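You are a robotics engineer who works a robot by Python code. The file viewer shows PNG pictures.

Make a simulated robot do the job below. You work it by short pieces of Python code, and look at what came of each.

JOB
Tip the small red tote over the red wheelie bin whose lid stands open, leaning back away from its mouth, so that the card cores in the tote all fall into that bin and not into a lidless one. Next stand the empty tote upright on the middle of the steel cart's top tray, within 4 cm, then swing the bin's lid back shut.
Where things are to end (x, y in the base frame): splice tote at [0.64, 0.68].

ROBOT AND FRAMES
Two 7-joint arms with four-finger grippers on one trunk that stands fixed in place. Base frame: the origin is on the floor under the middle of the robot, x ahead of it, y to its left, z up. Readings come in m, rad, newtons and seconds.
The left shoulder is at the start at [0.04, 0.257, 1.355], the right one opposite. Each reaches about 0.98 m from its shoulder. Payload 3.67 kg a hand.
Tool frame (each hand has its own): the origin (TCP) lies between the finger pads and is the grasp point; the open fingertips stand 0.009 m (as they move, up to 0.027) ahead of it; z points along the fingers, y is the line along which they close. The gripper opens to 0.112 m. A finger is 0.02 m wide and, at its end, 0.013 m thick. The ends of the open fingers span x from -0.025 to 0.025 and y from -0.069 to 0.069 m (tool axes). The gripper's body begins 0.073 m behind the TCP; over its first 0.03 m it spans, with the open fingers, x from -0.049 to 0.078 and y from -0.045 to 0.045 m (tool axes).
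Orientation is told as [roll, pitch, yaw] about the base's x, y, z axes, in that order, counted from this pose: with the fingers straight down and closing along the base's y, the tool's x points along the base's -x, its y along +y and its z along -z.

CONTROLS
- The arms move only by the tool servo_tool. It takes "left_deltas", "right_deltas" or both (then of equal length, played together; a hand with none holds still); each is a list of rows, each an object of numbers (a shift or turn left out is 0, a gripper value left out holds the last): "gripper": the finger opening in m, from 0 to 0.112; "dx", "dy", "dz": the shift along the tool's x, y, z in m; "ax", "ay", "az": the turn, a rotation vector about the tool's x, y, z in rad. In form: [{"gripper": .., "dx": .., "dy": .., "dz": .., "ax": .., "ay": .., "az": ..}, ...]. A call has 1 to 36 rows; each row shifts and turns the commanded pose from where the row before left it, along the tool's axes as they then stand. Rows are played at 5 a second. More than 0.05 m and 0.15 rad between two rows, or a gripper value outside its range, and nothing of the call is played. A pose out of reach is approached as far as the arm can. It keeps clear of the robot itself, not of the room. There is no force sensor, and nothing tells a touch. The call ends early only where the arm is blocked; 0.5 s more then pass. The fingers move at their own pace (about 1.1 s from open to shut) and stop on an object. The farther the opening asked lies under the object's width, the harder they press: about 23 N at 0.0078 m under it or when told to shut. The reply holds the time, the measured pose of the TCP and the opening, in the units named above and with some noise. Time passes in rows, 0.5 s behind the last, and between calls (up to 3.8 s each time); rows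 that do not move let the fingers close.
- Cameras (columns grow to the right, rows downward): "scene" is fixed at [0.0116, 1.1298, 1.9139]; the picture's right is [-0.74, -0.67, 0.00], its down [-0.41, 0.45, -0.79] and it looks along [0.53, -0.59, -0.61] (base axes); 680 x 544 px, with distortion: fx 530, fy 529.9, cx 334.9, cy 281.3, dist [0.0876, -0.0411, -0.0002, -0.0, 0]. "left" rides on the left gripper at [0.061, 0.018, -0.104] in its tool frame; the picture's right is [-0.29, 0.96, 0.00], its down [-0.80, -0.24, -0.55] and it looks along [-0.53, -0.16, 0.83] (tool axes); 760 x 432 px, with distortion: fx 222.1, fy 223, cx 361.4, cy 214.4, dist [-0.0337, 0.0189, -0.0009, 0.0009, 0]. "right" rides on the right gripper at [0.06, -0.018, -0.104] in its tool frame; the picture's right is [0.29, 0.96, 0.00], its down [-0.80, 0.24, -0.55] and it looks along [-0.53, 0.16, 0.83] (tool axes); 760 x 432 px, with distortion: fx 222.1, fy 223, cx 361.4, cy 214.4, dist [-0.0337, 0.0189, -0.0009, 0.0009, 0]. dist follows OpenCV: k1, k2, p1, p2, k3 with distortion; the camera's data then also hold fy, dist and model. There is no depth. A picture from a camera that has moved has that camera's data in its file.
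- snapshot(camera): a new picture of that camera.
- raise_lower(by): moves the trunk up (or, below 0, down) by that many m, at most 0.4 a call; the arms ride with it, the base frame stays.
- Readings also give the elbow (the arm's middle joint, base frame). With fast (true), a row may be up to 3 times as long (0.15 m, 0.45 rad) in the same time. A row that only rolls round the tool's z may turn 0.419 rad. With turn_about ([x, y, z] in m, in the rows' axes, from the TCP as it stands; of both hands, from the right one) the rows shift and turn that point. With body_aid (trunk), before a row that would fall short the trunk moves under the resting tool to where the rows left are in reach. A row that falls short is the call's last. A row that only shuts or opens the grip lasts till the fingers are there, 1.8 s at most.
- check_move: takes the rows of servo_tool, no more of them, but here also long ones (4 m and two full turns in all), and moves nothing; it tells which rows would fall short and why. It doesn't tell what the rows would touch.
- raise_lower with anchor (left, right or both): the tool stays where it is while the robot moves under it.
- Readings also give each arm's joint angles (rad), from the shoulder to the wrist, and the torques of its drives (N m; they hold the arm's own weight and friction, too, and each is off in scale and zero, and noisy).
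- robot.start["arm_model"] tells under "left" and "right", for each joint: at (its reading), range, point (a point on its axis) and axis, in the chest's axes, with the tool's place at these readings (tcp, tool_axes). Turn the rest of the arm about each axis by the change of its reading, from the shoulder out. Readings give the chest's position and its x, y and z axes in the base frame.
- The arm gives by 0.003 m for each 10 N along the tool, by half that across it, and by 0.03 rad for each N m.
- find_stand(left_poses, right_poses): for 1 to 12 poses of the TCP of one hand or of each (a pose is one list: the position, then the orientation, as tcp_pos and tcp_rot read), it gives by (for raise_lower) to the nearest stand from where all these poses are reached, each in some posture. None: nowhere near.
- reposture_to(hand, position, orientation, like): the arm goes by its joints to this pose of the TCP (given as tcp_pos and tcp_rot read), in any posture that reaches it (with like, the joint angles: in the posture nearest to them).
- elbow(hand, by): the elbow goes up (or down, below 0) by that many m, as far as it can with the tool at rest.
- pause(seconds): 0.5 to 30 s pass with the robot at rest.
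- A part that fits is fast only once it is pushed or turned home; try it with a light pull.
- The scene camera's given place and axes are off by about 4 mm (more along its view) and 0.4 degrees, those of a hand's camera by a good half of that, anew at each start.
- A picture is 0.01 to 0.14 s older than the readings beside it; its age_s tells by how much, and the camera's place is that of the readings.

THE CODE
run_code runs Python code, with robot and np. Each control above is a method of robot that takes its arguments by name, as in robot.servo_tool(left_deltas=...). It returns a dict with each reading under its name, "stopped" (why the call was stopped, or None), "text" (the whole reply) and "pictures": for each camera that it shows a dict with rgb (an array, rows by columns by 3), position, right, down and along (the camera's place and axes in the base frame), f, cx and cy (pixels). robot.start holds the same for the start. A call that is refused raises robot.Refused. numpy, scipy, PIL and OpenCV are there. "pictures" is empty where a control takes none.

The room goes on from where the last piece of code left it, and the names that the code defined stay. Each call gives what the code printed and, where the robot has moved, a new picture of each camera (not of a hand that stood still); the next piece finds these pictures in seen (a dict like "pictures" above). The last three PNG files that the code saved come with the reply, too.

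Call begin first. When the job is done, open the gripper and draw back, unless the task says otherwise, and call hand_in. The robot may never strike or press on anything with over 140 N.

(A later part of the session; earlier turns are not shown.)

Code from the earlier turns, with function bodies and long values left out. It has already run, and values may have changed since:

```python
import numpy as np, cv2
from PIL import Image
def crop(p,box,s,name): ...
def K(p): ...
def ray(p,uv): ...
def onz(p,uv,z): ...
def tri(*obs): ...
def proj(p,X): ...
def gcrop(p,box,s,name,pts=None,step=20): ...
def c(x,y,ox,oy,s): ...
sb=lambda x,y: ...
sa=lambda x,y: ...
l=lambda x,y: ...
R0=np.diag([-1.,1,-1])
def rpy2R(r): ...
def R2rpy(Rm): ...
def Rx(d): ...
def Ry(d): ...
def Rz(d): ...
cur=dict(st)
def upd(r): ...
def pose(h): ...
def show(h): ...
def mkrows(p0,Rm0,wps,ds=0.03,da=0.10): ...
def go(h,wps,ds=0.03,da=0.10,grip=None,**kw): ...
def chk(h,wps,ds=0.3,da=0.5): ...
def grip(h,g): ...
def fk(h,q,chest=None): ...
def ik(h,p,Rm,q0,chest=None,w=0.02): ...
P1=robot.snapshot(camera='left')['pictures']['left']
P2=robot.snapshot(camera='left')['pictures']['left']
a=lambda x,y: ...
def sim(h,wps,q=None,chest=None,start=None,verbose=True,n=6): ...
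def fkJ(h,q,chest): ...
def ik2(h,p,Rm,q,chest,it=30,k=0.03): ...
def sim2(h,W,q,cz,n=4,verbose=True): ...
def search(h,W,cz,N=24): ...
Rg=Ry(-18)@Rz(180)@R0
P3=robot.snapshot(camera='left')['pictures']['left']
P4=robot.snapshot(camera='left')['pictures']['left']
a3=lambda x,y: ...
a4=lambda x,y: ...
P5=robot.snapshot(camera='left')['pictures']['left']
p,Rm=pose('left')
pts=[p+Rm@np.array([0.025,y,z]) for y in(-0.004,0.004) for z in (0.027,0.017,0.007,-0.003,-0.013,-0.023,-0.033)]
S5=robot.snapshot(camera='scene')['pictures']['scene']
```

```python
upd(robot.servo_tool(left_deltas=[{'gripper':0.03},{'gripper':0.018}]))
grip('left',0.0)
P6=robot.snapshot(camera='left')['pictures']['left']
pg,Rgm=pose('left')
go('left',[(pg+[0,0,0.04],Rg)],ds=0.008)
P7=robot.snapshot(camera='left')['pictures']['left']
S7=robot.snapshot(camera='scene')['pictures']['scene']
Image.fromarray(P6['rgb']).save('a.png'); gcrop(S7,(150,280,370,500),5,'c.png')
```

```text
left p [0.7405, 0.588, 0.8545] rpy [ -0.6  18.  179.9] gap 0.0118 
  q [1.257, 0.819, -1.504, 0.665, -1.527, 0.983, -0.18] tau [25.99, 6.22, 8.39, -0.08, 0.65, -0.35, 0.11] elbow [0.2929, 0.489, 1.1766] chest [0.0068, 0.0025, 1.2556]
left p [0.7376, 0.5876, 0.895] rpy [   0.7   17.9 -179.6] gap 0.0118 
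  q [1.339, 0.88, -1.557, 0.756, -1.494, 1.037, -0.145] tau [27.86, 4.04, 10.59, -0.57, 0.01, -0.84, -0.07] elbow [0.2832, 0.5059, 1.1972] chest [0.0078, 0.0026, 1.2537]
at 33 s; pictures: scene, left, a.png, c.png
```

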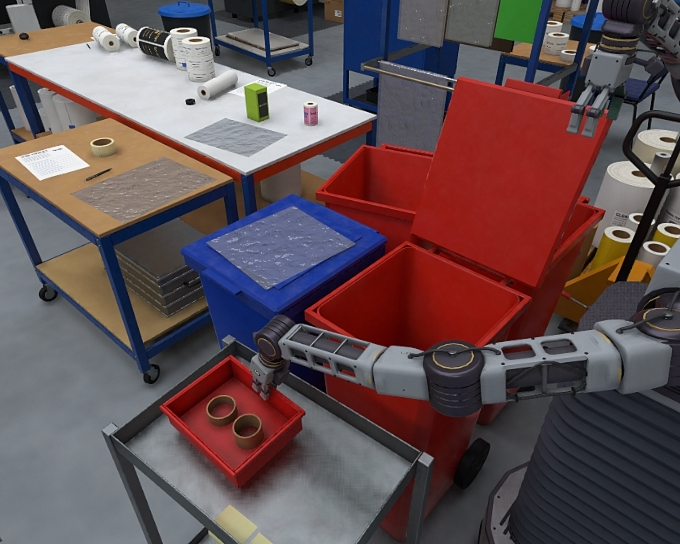

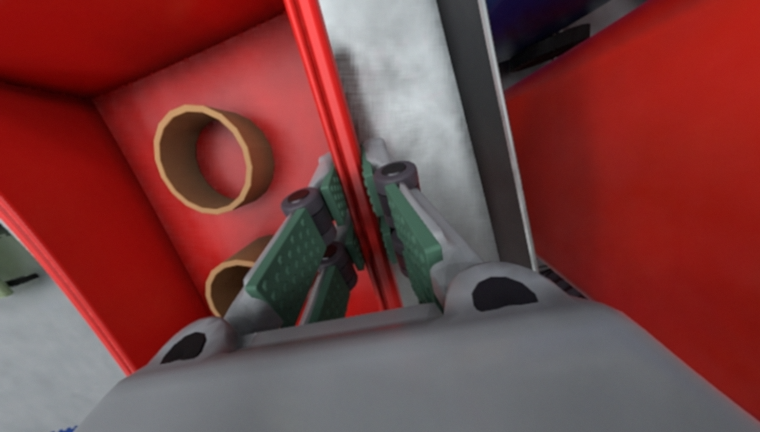

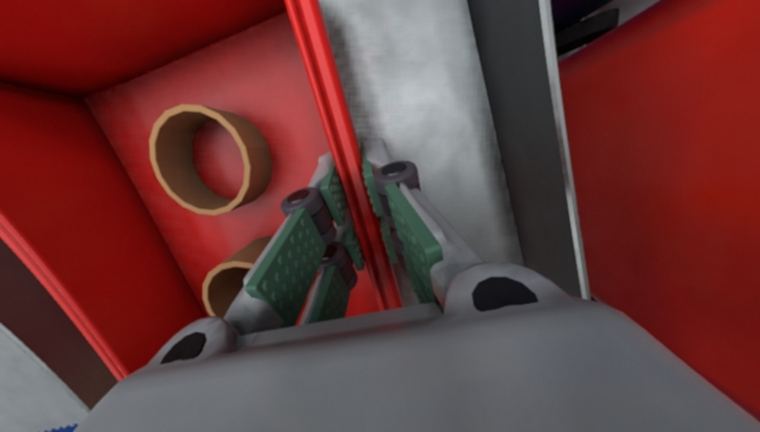

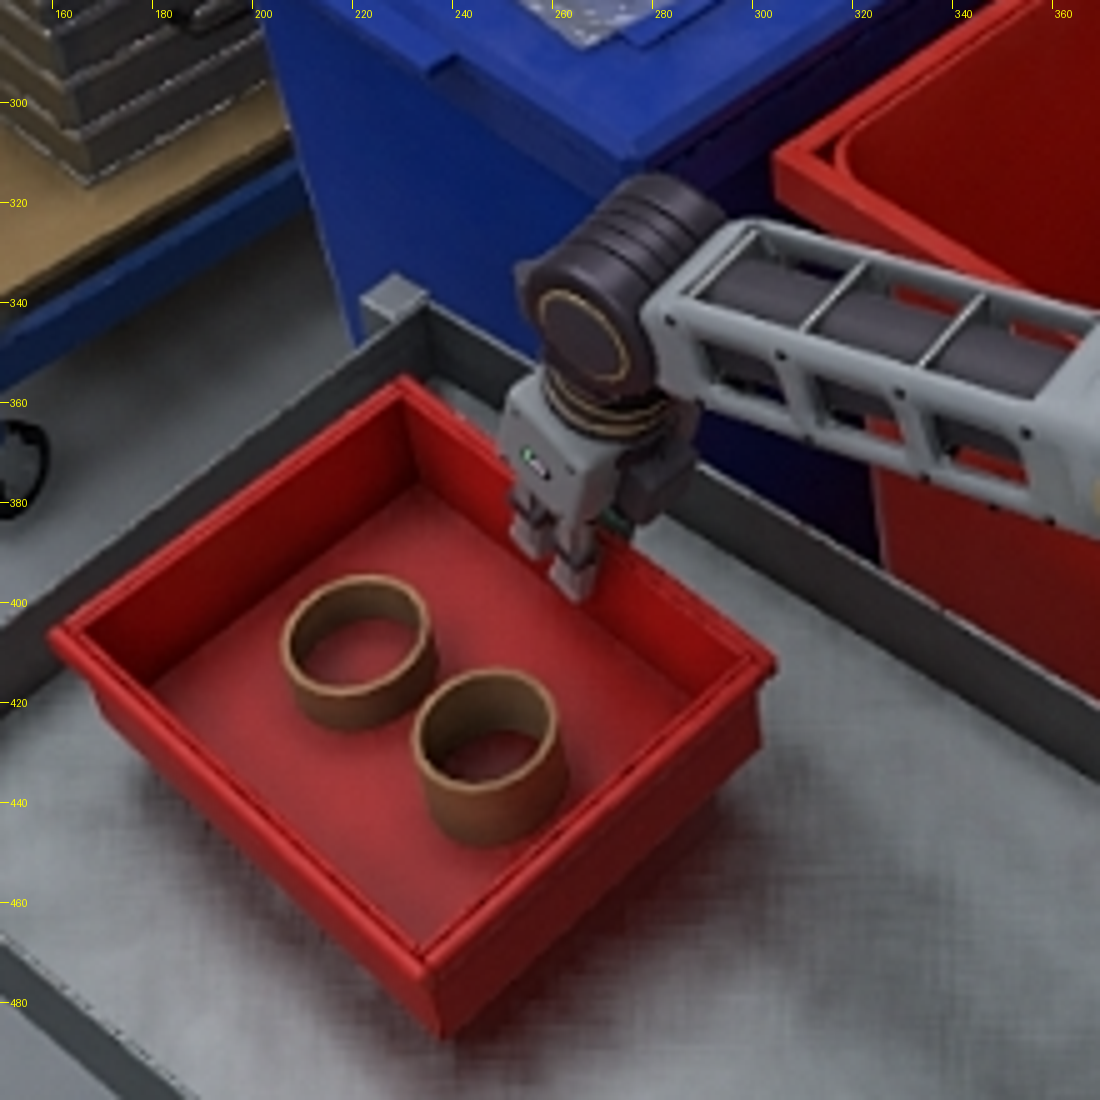

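```python
go('left',[([0.72,0.585,1.0],Rg),([0.68,0.56,1.08],Rg)],ds=0.015)
if not cur['stopped']:
    W=[([0.625,0.30,1.08],Rg),([0.625,0.0,1.08],Rg)]
    W2=[([0.625,0.0,1.105],Rx(-15)@Rg),([0.625,-0.01,1.14],Rx(-30)@Rg),([0.625,0.01,1.19],Rx(-60)@Rg),([0.625,0.06,1.195],Rx(-90)@Rg),([0.625,0.14,1.19],Rx(-120)@Rg),([0.625,0.18,1.20],Rx(-135)@Rg)]
    chk('left',W+W2)
    go('left',W,ds=0.02)
```

```text
left p [0.6827, 0.5585, 1.0817] rpy [  -0.2   18.3 -180. ] gap 0.0118 
  q [1.599, 1.168, -1.51, 1.279, -1.628, 1.337, 0.117] tau [24.25, 0.21, 15.01, 0.42, -0.19, -0.7, -0.16] elbow [0.208, 0.5676, 1.2616] chest [0.0074, 0.0026, 1.2537]
11 every row is in reach
left p [0.6226, -0.0002, 1.0808] rpy [  0.2  18.  179.9] gap 0.0118 
  q [1.669, 0.394, -1.583, 1.6, -1.777, 1.477, 1.215] tau [27.25, 1.11, 15.16, -0.84, -0.53, 0.06, -0.13] elbow [0.375, 0.3595, 1.282] chest [0.0055, -0.0005, 1.2486]
at 44 s; pictures: scene, left
```

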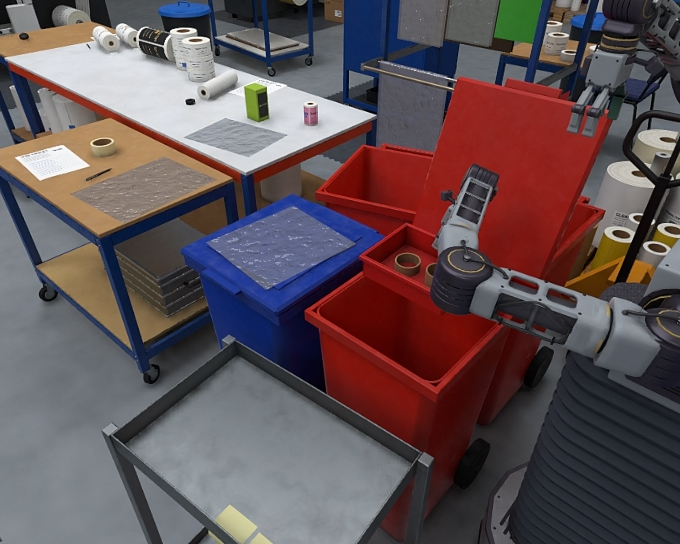

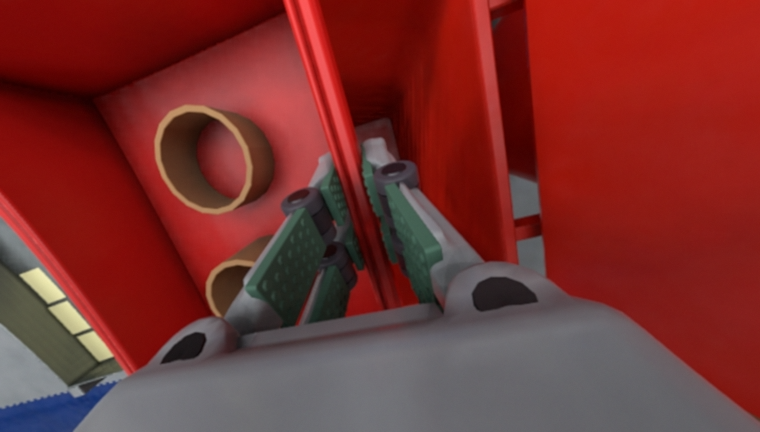

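```python
go('left',W2[:4],ds=0.012,da=0.05)
Image.fromarray(robot.snapshot(camera='right')['pictures']['right']['rgb']).resize((1520,864),Image.BICUBIC).save('a.png')
```

```text
left p [0.6259, 0.0601, 1.1926] rpy [  89.8   -0.2 -161.9] gap 0.0118 
  q [0.822, 0.84, -0.773, 1.817, -0.866, 0.597, 0.511] tau [23.57, 4.1, 15.7, 6.61, 1.63, -1.34, -0.08] elbow [0.2406, 0.5031, 1.1018] chest [0.0056, -0.0007, 1.2531]
at 52 s; pictures: scene, left, a.png
```

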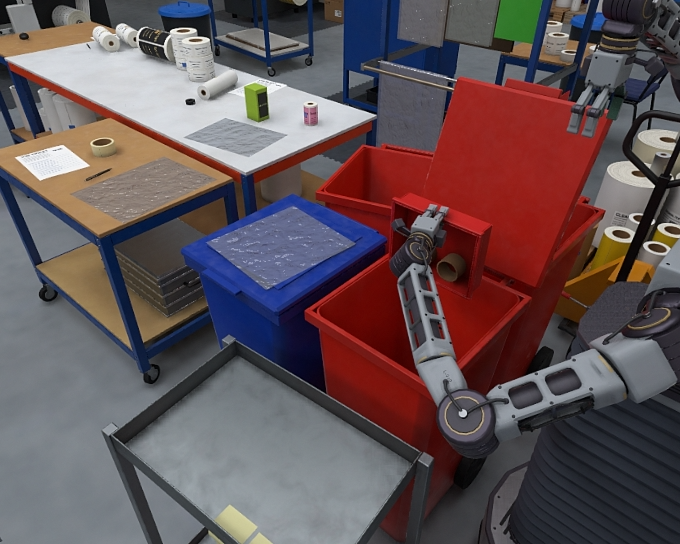

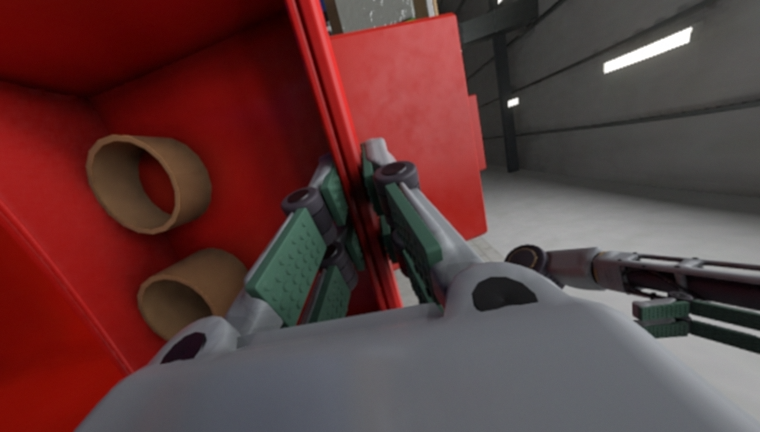

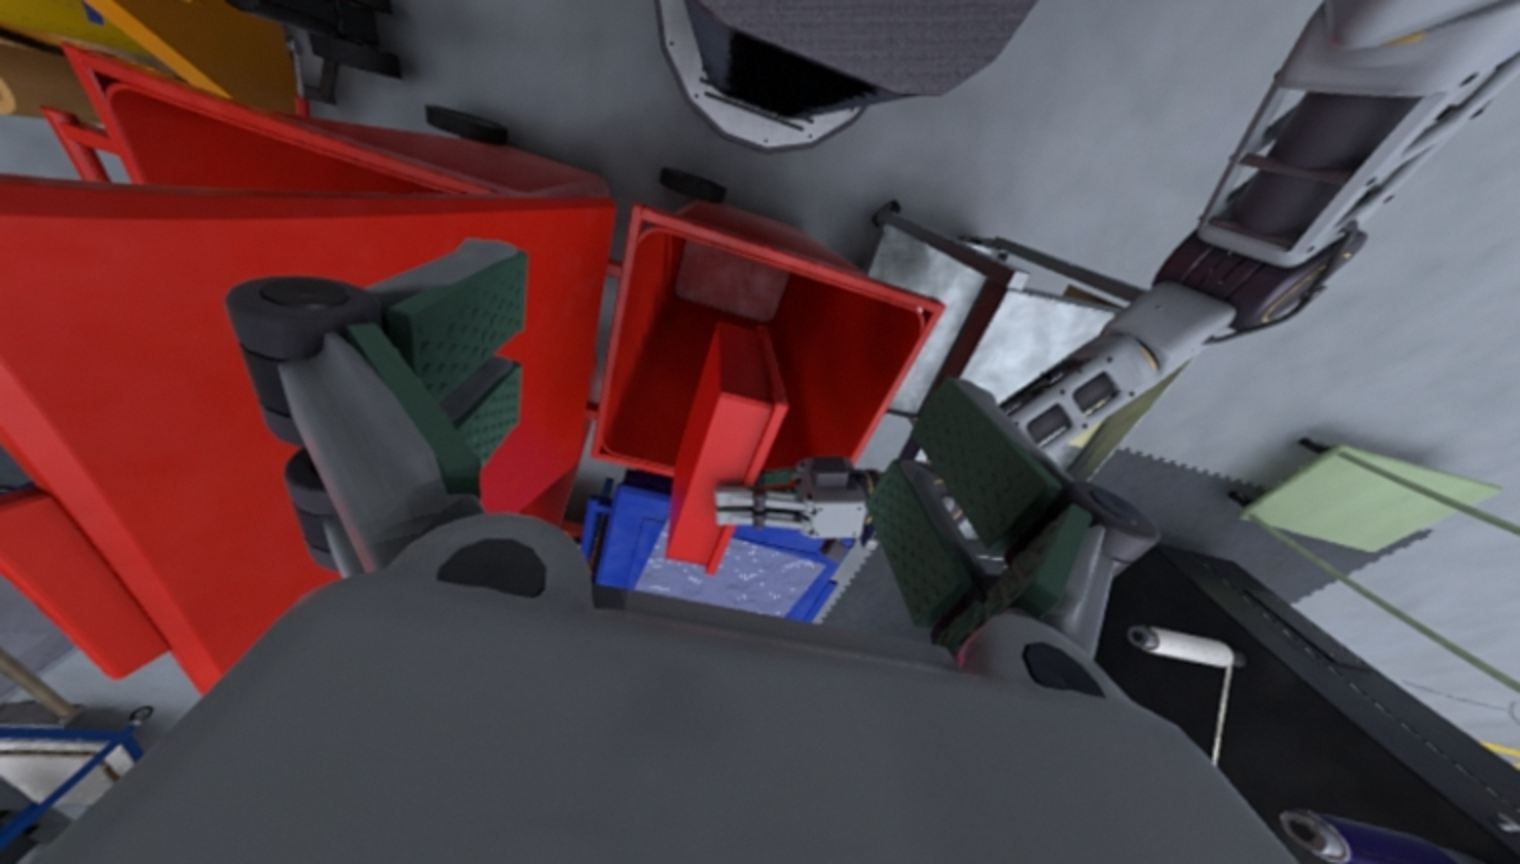

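```python
go('left',[([0.625,0.15,1.195],Rx(-122)@Rg)],ds=0.012,da=0.04)
upd(robot.pause(seconds=1.5))
Image.fromarray(robot.snapshot(camera='right')['pictures']['right']['rgb']).resize((1520,864),Image.BICUBIC).save('a.png')
```

```text
left p [0.6238, 0.1514, 1.1939] rpy [ 120.4   -9.4 -164.5] gap 0.0118 
  q [0.391, 0.614, -0.335, 1.714, -0.403, 0.792, 0.087] tau [20.16, 6.44, 10.88, 10.69, 1.9, 0.21, -0.05] elbow [0.177, 0.4519, 0.9935] chest [0.0054, -0.0006, 1.2528]
at 57 s; pictures: scene, left, a.png
```

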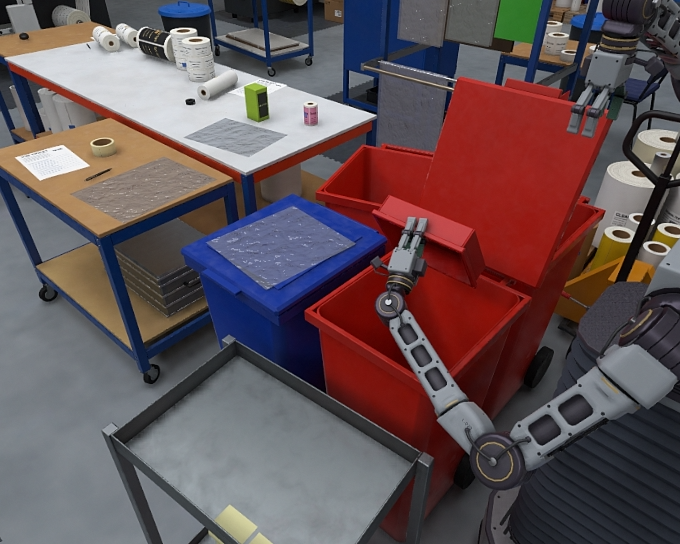

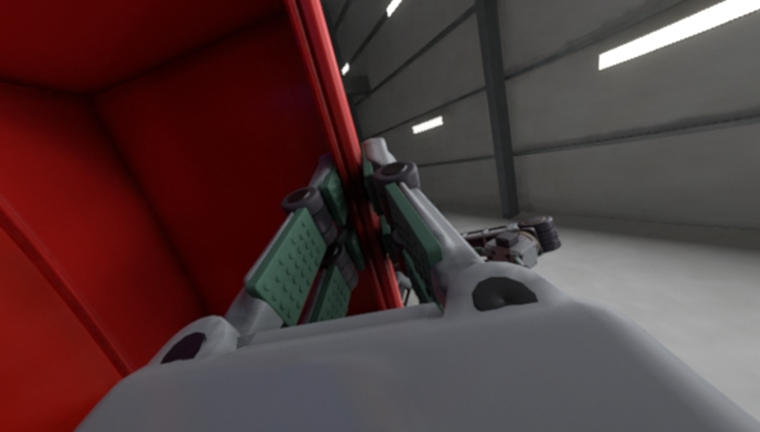

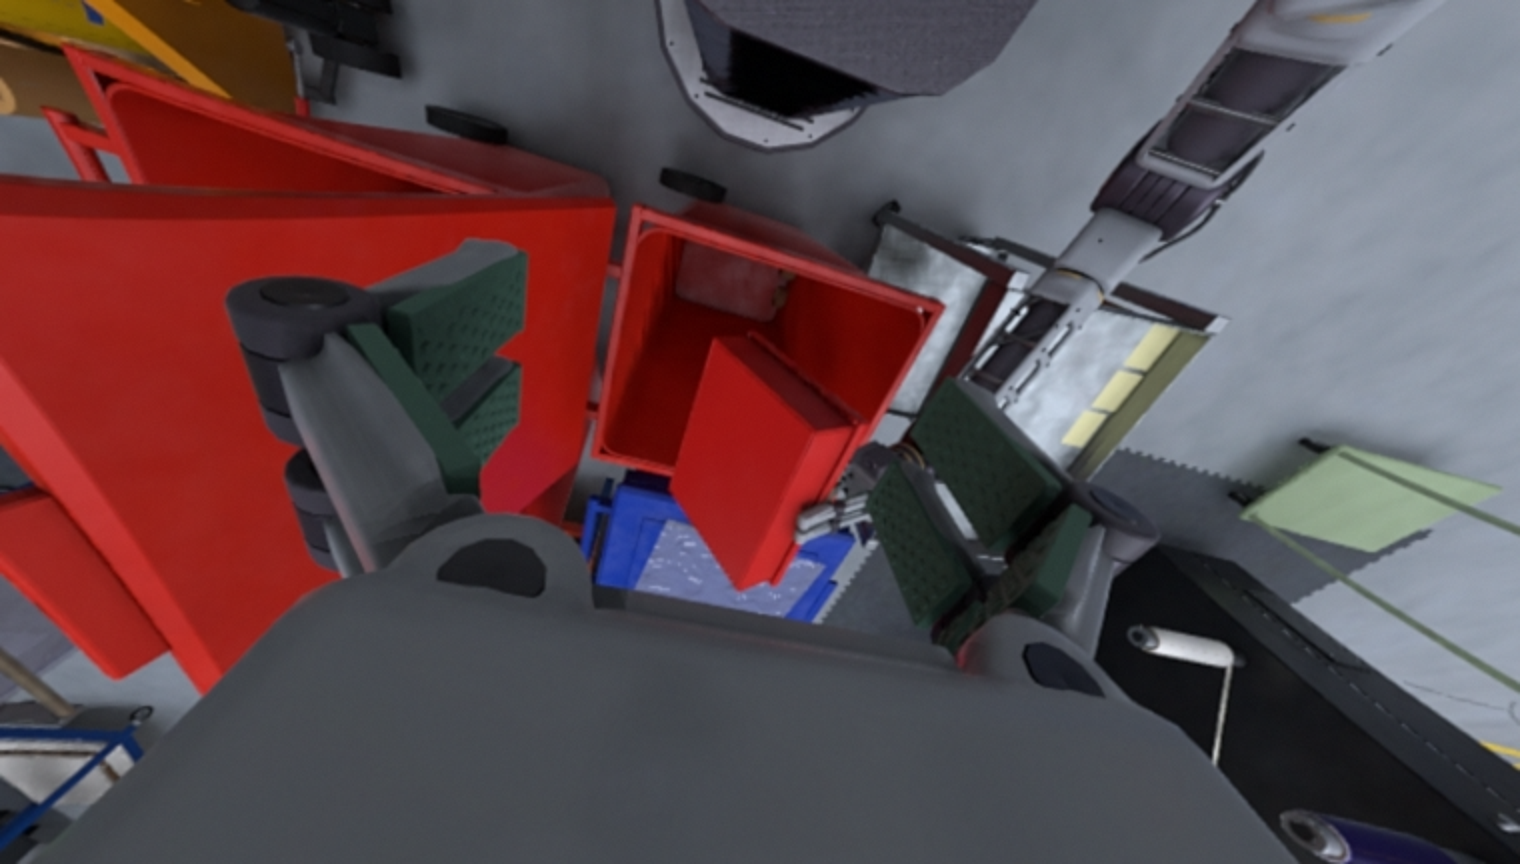

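```python
go('left',[([0.625,0.08,1.205],Rx(-90)@Rg),([0.625,0.06,1.205],Rx(-60)@Rg),([0.625,0.08,1.17],Rx(-30)@Rg),([0.625,0.14,1.10],Rg)],ds=0.02,da=0.08)
if not cur['stopped']:
    go('left',[([0.64,0.578,1.08],Rg),([0.64,0.578,0.92],Rg)],ds=0.02)
P8=robot.snapshot(camera='left')['pictures']['left']
R8=robot.snapshot(camera='right')['pictures']['right']
im=Image.fromarray(np.clip(R8['rgb'][90:190,310:430].astype(float)*2,0,255).astype('uint8')).resize((960,800),Image.BICUBIC);im.save('a.png')
```

```text
left p [0.6264, 0.1394, 1.1025] rpy [   1.3   17.9 -179.4] gap 0.0118 
  q [1.604, 0.73, -1.464, 1.763, -1.784, 1.513, 1.037] tau [26.79, 0.75, 15.36, 0.12, -0.73, -0.23, -0.13] elbow [0.3204, 0.466, 1.2689] chest [0.0061, -0.0011, 1.2528]
left p [0.6405, 0.5796, 0.9234] rpy [ -1.2  18.2 179.3] gap 0.0118 
  q [1.297, 1.258, -1.499, 1.358, -1.672, 1.051, 0.113] tau [21.66, 6.43, 14.49, 0.71, -0.31, -0.57, -0.11] elbow [0.1725, 0.5821, 1.2207] chest [0.0059, 0.0027, 1.2565]
at 70 s; pictures: scene, left, a.png
```

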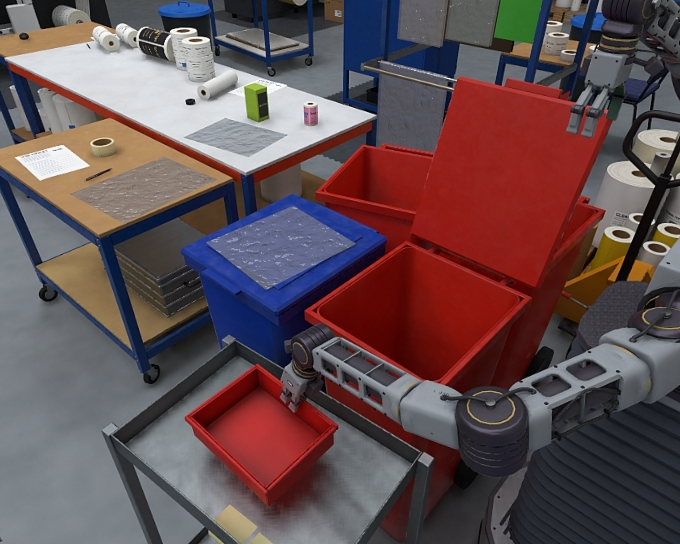

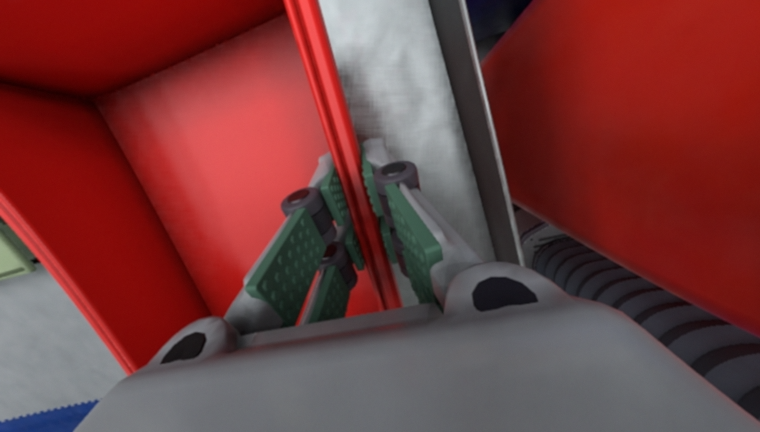

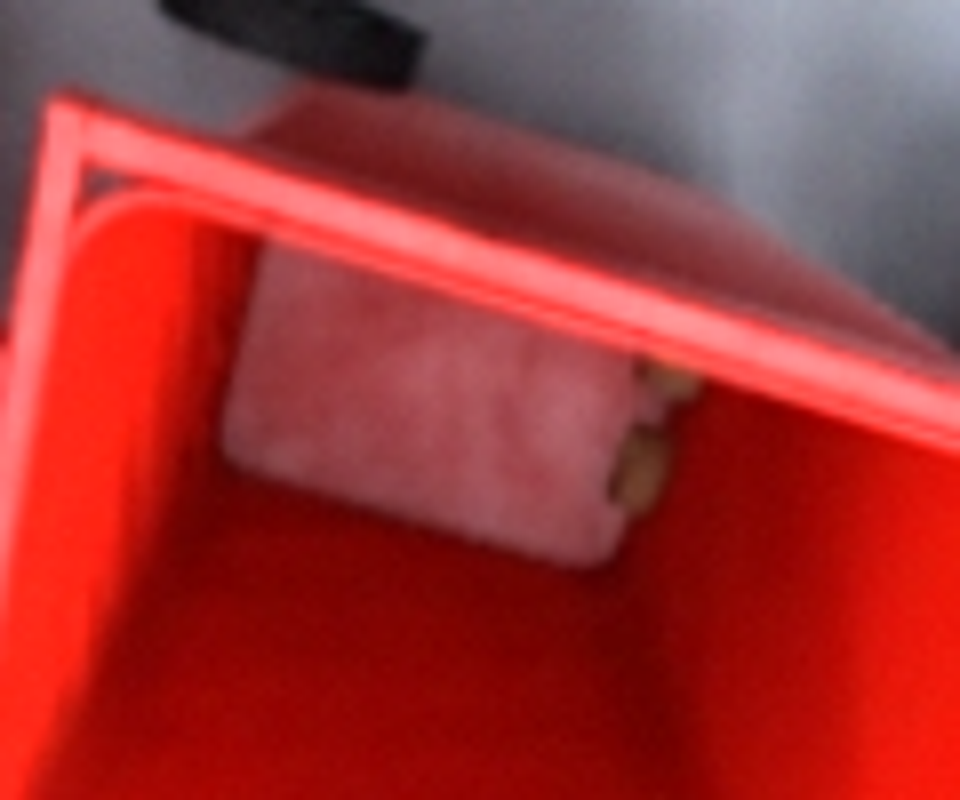

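```python
go('left',[([0.64,0.578,0.875],Rg)],ds=0.012)
go('left',[([0.64,0.578,0.8555],Rg)],ds=0.004)
```

```text
left p [0.6409, 0.5779, 0.8793] rpy [   0.1   18.  -179.8] gap 0.0118 
  q [1.227, 1.22, -1.51, 1.3, -1.651, 0.969, 0.103] tau [21.99, 6.48, 13.92, 0.36, -0.12, -0.62, -0.13] elbow [0.181, 0.5774, 1.2079] chest [0.0058, 0.0025, 1.2565]
left p [0.6402, 0.5778, 0.8566] rpy [ -0.8  17.9 180. ] gap 0.0118 
  q [1.218, 1.197, -1.557, 1.274, -1.656, 0.92, 0.108] tau [19.23, 7.55, 12.57, 0.5, 0.33, -0.63, 0.05] elbow [0.1896, 0.5725, 1.2038] chest [0.0043, 0.0022, 1.2575]
at 74 s; pictures: scene, left
```

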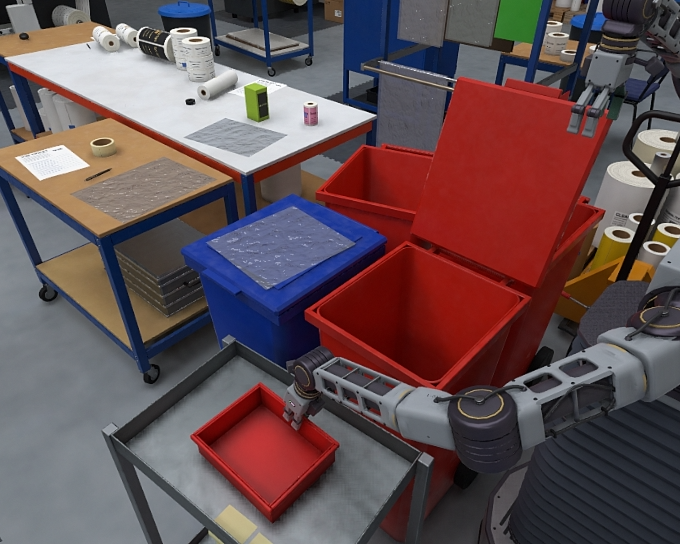

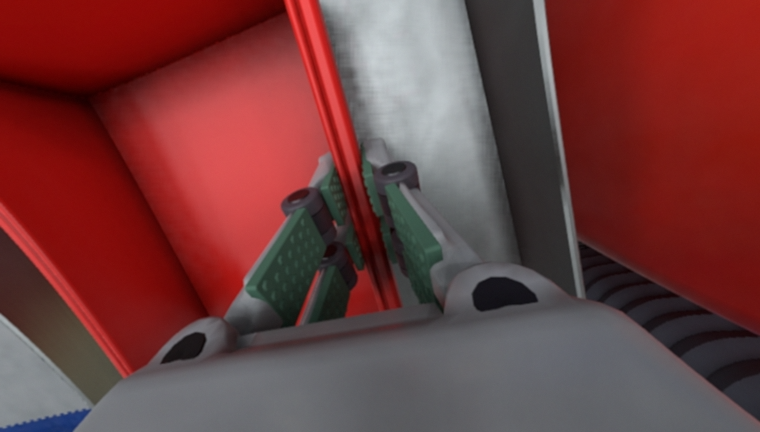

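```python
p,Rm=pose('left')
go('left',[(p+[0,0,-0.002],Rm)])
upd(robot.servo_tool(left_deltas=[{'gripper':0.02},{'gripper':0.035},{'gripper':0.055},{}]))
go('left',[([0.64,0.578,0.95],Rg),([0.62,0.60,1.12],Rg)],ds=0.02)
P9=robot.snapshot(camera='left')['pictures']['left']
S9=robot.snapshot(camera='scene')['pictures']['scene']
rim=np.array([[0.64+sx*0.14,0.68+sy*0.11,0.866] for sx in(-1,1) for sy in (-1,1)])
gcrop(P9,(160,0,560,300),3,'a.png',rim); gcrop(S9,(90,320,450,544),3,'c.png',rim)
```

```text
left p [0.6395, 0.5782, 0.8556] rpy [ -1.3  17.8 179.9] gap 0.0118 
  q [1.216, 1.196, -1.557, 1.274, -1.66, 0.918, 0.11] tau [18.87, 7.07, 12.14, 0.45, 0.32, -0.57, 0.11] elbow [0.1896, 0.5725, 1.2038] chest [0.0042, 0.0022, 1.2575]
left p [0.6197, 0.5979, 1.12] rpy [ -0.1  18.2 179.7] gap 0.0549 
  q [1.503, 1.34, -1.318, 1.419, -1.641, 1.431, 0.066] tau [18.19, 1.88, 14.07, 0.52, 0.06, -0.48, -0.06] elbow [0.1523, 0.5939, 1.2651] chest [0.0044, 0.0021, 1.2623]
at 79 s; pictures: scene, left, a.png, c.png
```

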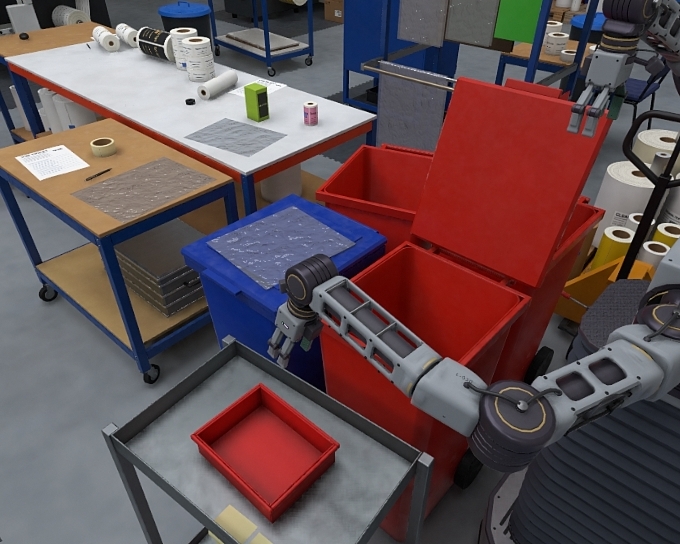

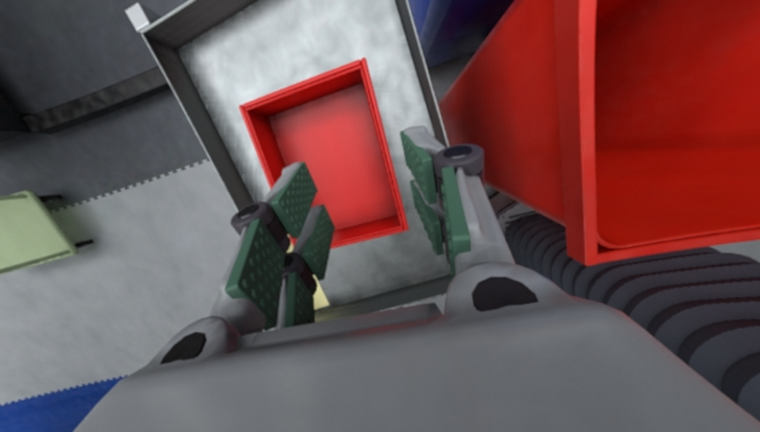

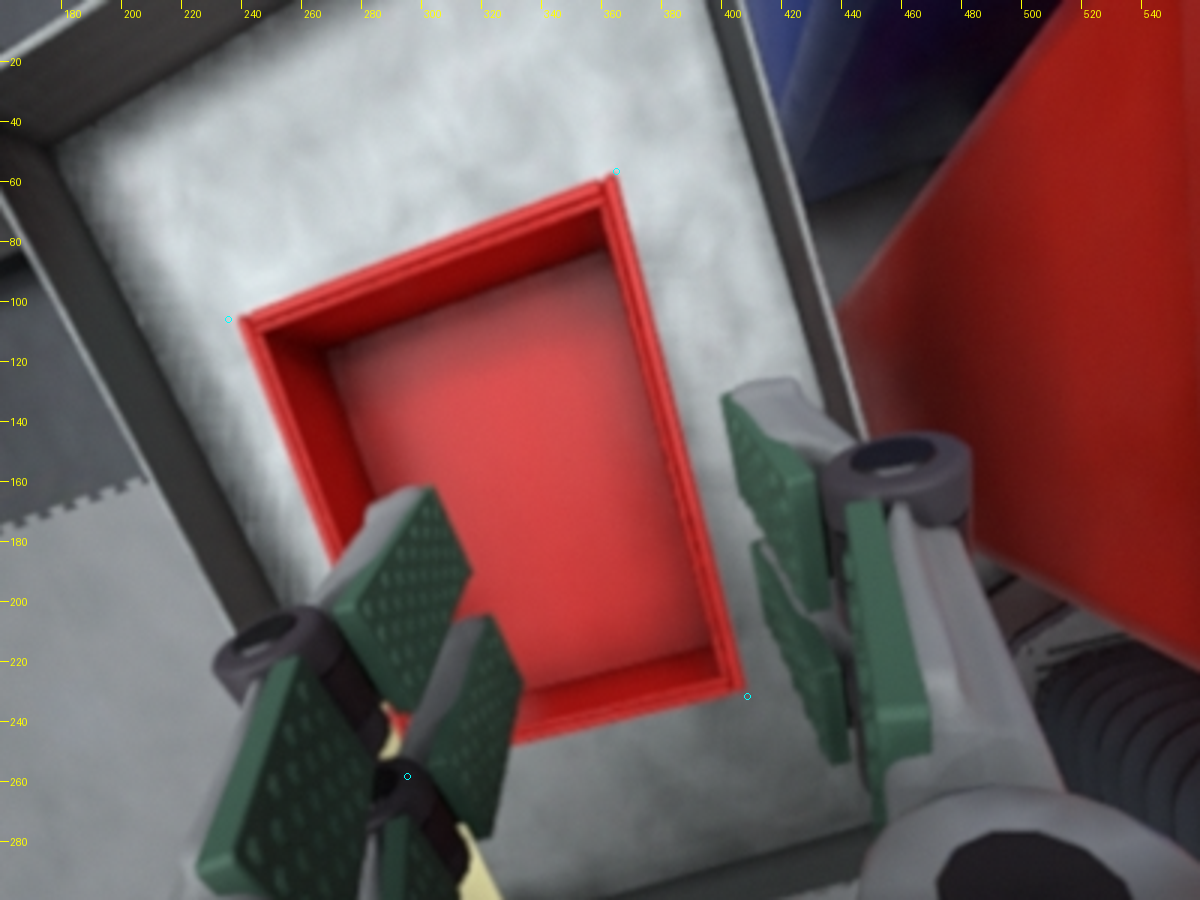

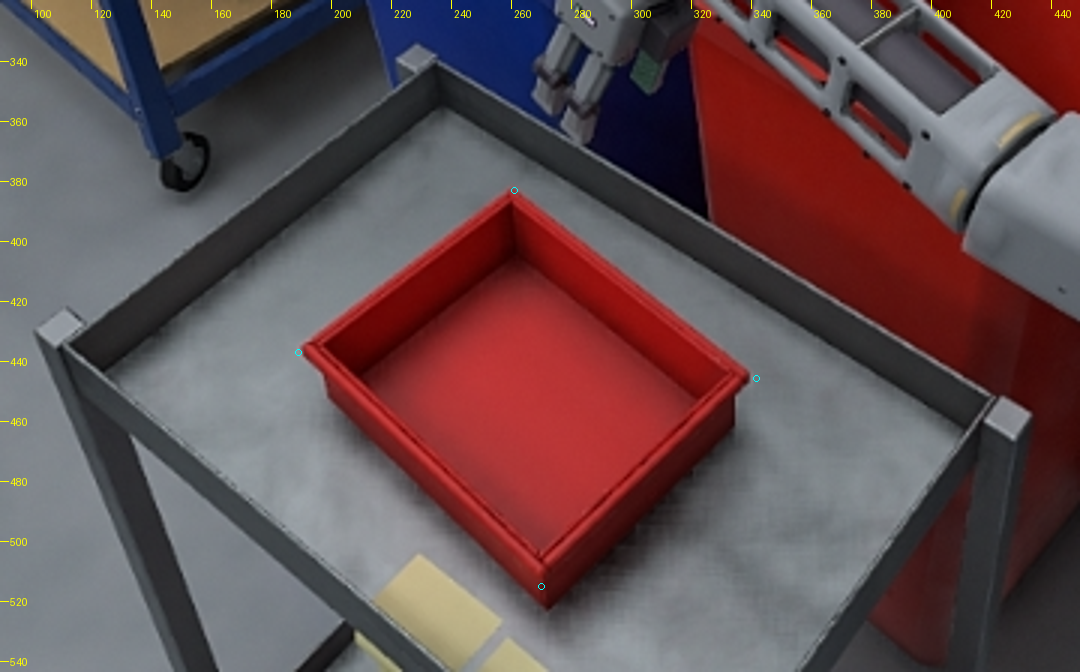

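```python
r=upd(robot.raise_lower(by=0.12)); show('right'); show('left')
Ra=robot.snapshot(camera='right')['pictures']['right']
Rr=Ry(-15)@R0
W=[([0.42,-0.20,1.60],Rr),([0.46,-0.40,1.56],Rx(20)@Rr)]
chk('right',W)
go('right',W[:1])
Rb=robot.snapshot(camera='right')['pictures']['right']
go('right',W[1:])
Rc=robot.snapshot(camera='right')['pictures']['right']
gcrop(Rb,(100,0,560,320),3,'a.png'); gcrop(Rc,(160,0,620,320),3,'b.png')
```

```text
right p [0.3508, -0.0406, 1.6023] rpy [-0.1  0.2 -0.2] gap 0.1119 
  q [2.454, 0.463, -1.463, 1.573, -0.712, 1.991, -1.787] tau [15.15, -0.76, 7.01, -6.98, 0.15, 0.02, 0.0] elbow [0.2454, -0.387, 1.6358] chest [0.0055, 0.0021, 1.3822]
left p [0.6204, 0.5992, 1.2384] rpy [ -0.2  18.2 179.7] gap 0.0549 
  q [1.489, 1.34, -1.306, 1.421, -1.644, 1.431, 0.068] tau [18.57, 1.89, 14.19, 0.93, 0.13, -0.44, -0.06] elbow [0.149, 0.5923, 1.3815] chest [0.0055, 0.0021, 1.3822]
2 every row is in reach
right p [0.4179, -0.2021, 1.6004] rpy [  0.3 -15.    0.1] gap 0.1119 
  q [2.562, 0.838, -1.628, 1.731, -0.984, 1.948, -2.145] tau [13.47, -7.64, 7.0, -6.37, -0.29, -0.18, 0.04] elbow [0.1861, -0.4944, 1.6021] chest [0.0049, 0.0025, 1.3809]
right p [0.4614, -0.3962, 1.5632] rpy [ 20.6 -14.2  -5.3] gap 0.1119 
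  q [2.447, 1.26, -1.637, 1.623, -1.023, 1.899, -2.505] tau [12.3, -13.81, 8.68, -2.34, 0.14, -0.71, 0.07] elbow [0.1283, -0.5809, 1.4912] chest [0.0049, 0.0011, 1.3821]
at 86 s; pictures: scene, right, left, a.png, b.png
```

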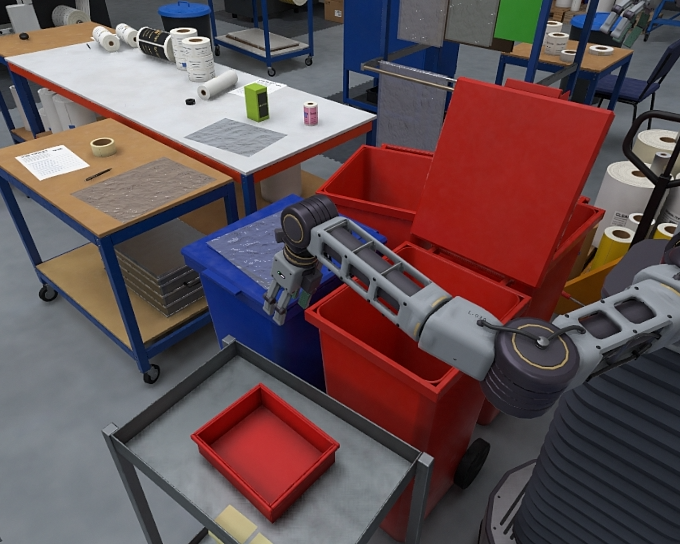

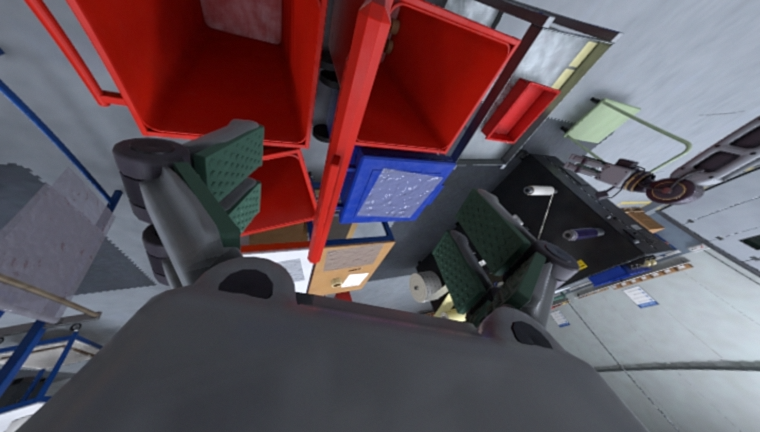

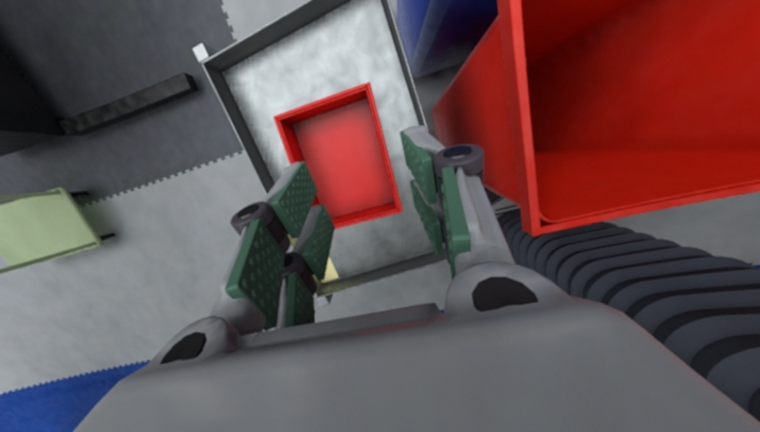

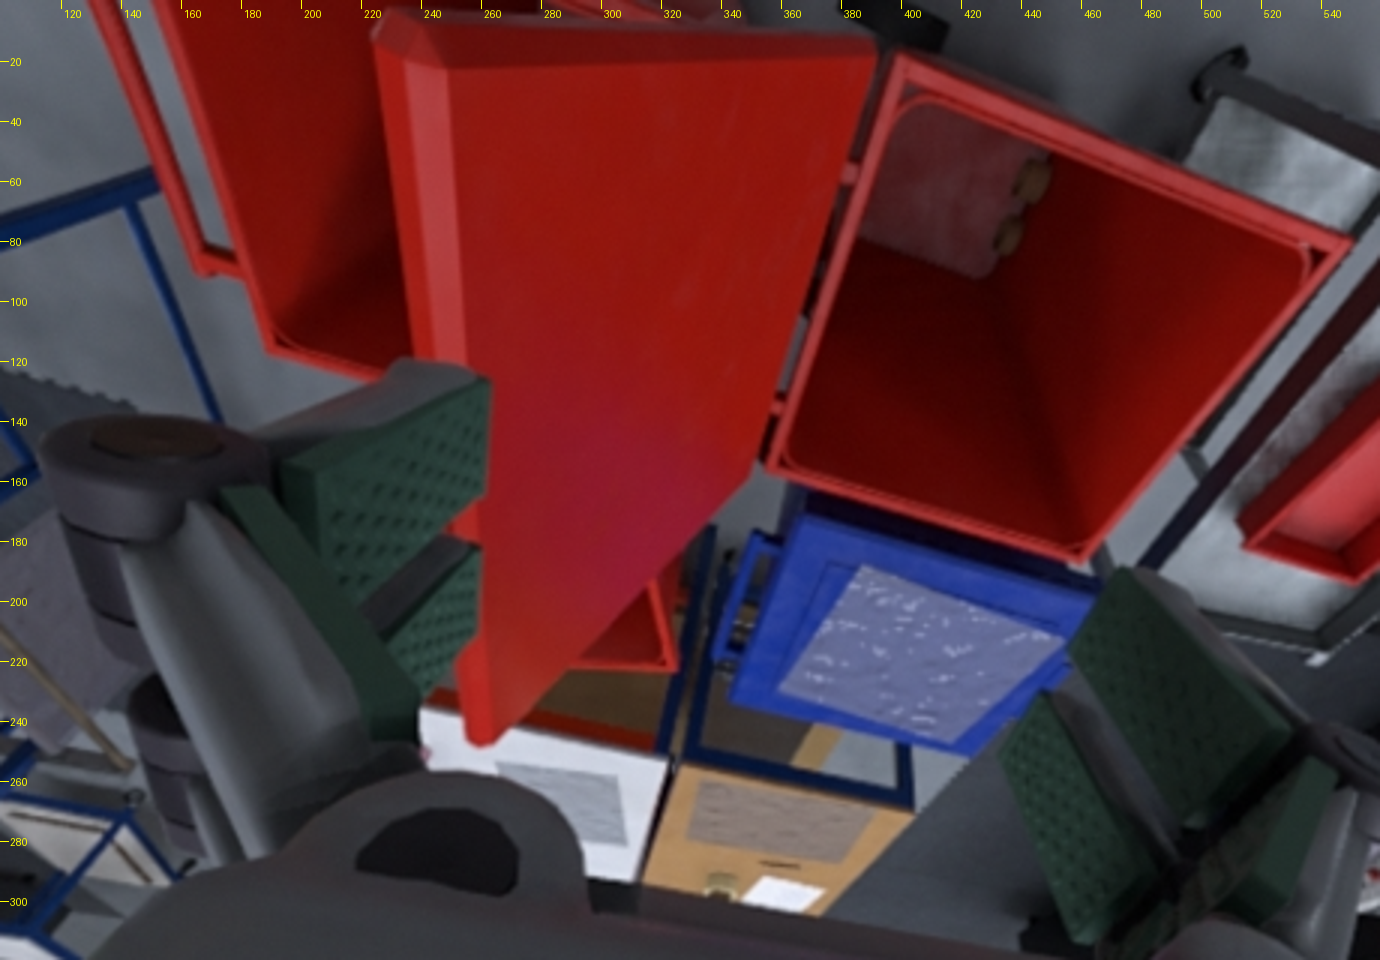

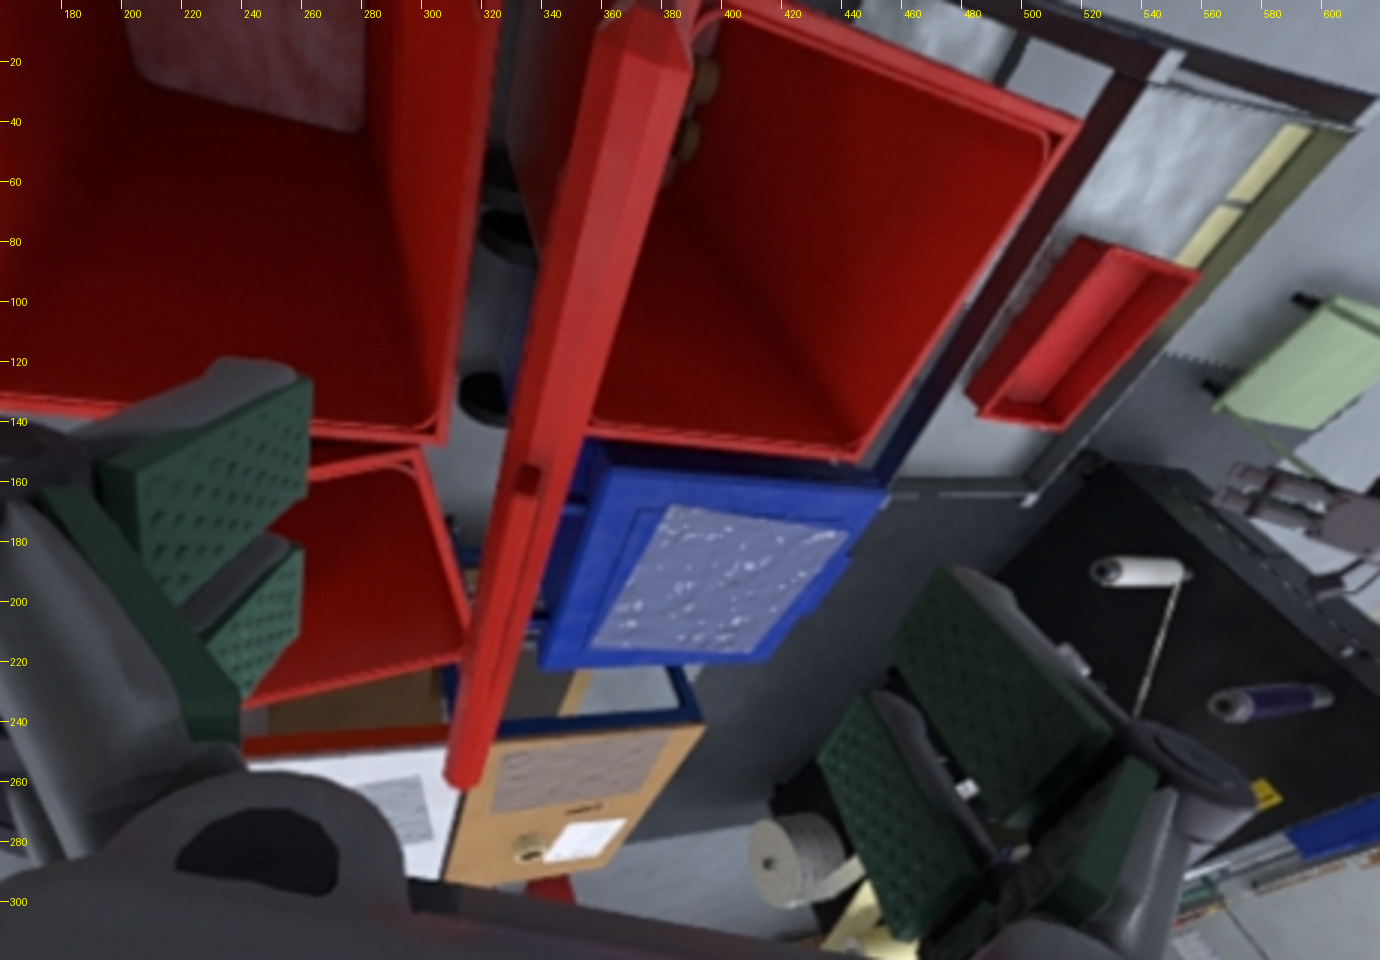

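```python
go('right',[([0.43,-0.50,1.55],Rx(20)@Ry(-5)@R0)])
Rd=robot.snapshot(camera='right')['pictures']['right']
go('right',[([0.36,-0.33,1.54],Rx(20)@Ry(-5)@R0)])
Re=robot.snapshot(camera='right')['pictures']['right']
gcrop(Rd,(260,20,560,300),4,'a.png'); gcrop(Re,(240,20,540,300),4,'b.png'); gcrop(S9,(390,60,630,310),5,'c.png')
```

```text
right p [0.4328, -0.4934, 1.5495] rpy [20.  -5.6 -2.2] gap 0.1119 
  q [2.953, 1.241, -2.313, 1.438, -0.902, 2.019, -2.794] tau [11.97, -20.14, 9.5, -1.97, 0.42, -0.27, 0.17] elbow [0.0869, -0.5827, 1.515] chest [0.0049, 0.0007, 1.3825]
right p [0.3588, -0.3328, 1.54] rpy [20.2 -4.7 -1.7] gap 0.1119 
  q [2.674, 1.333, -1.801, 1.892, -0.768, 1.946, -2.274] tau [9.1, -14.93, 7.22, -4.29, 0.27, -0.6, -0.01] elbow [0.0973, -0.5923, 1.4809] chest [0.0039, 0.0003, 1.3806]
at 90 s; pictures: scene, right, a.png, b.png, c.png
```

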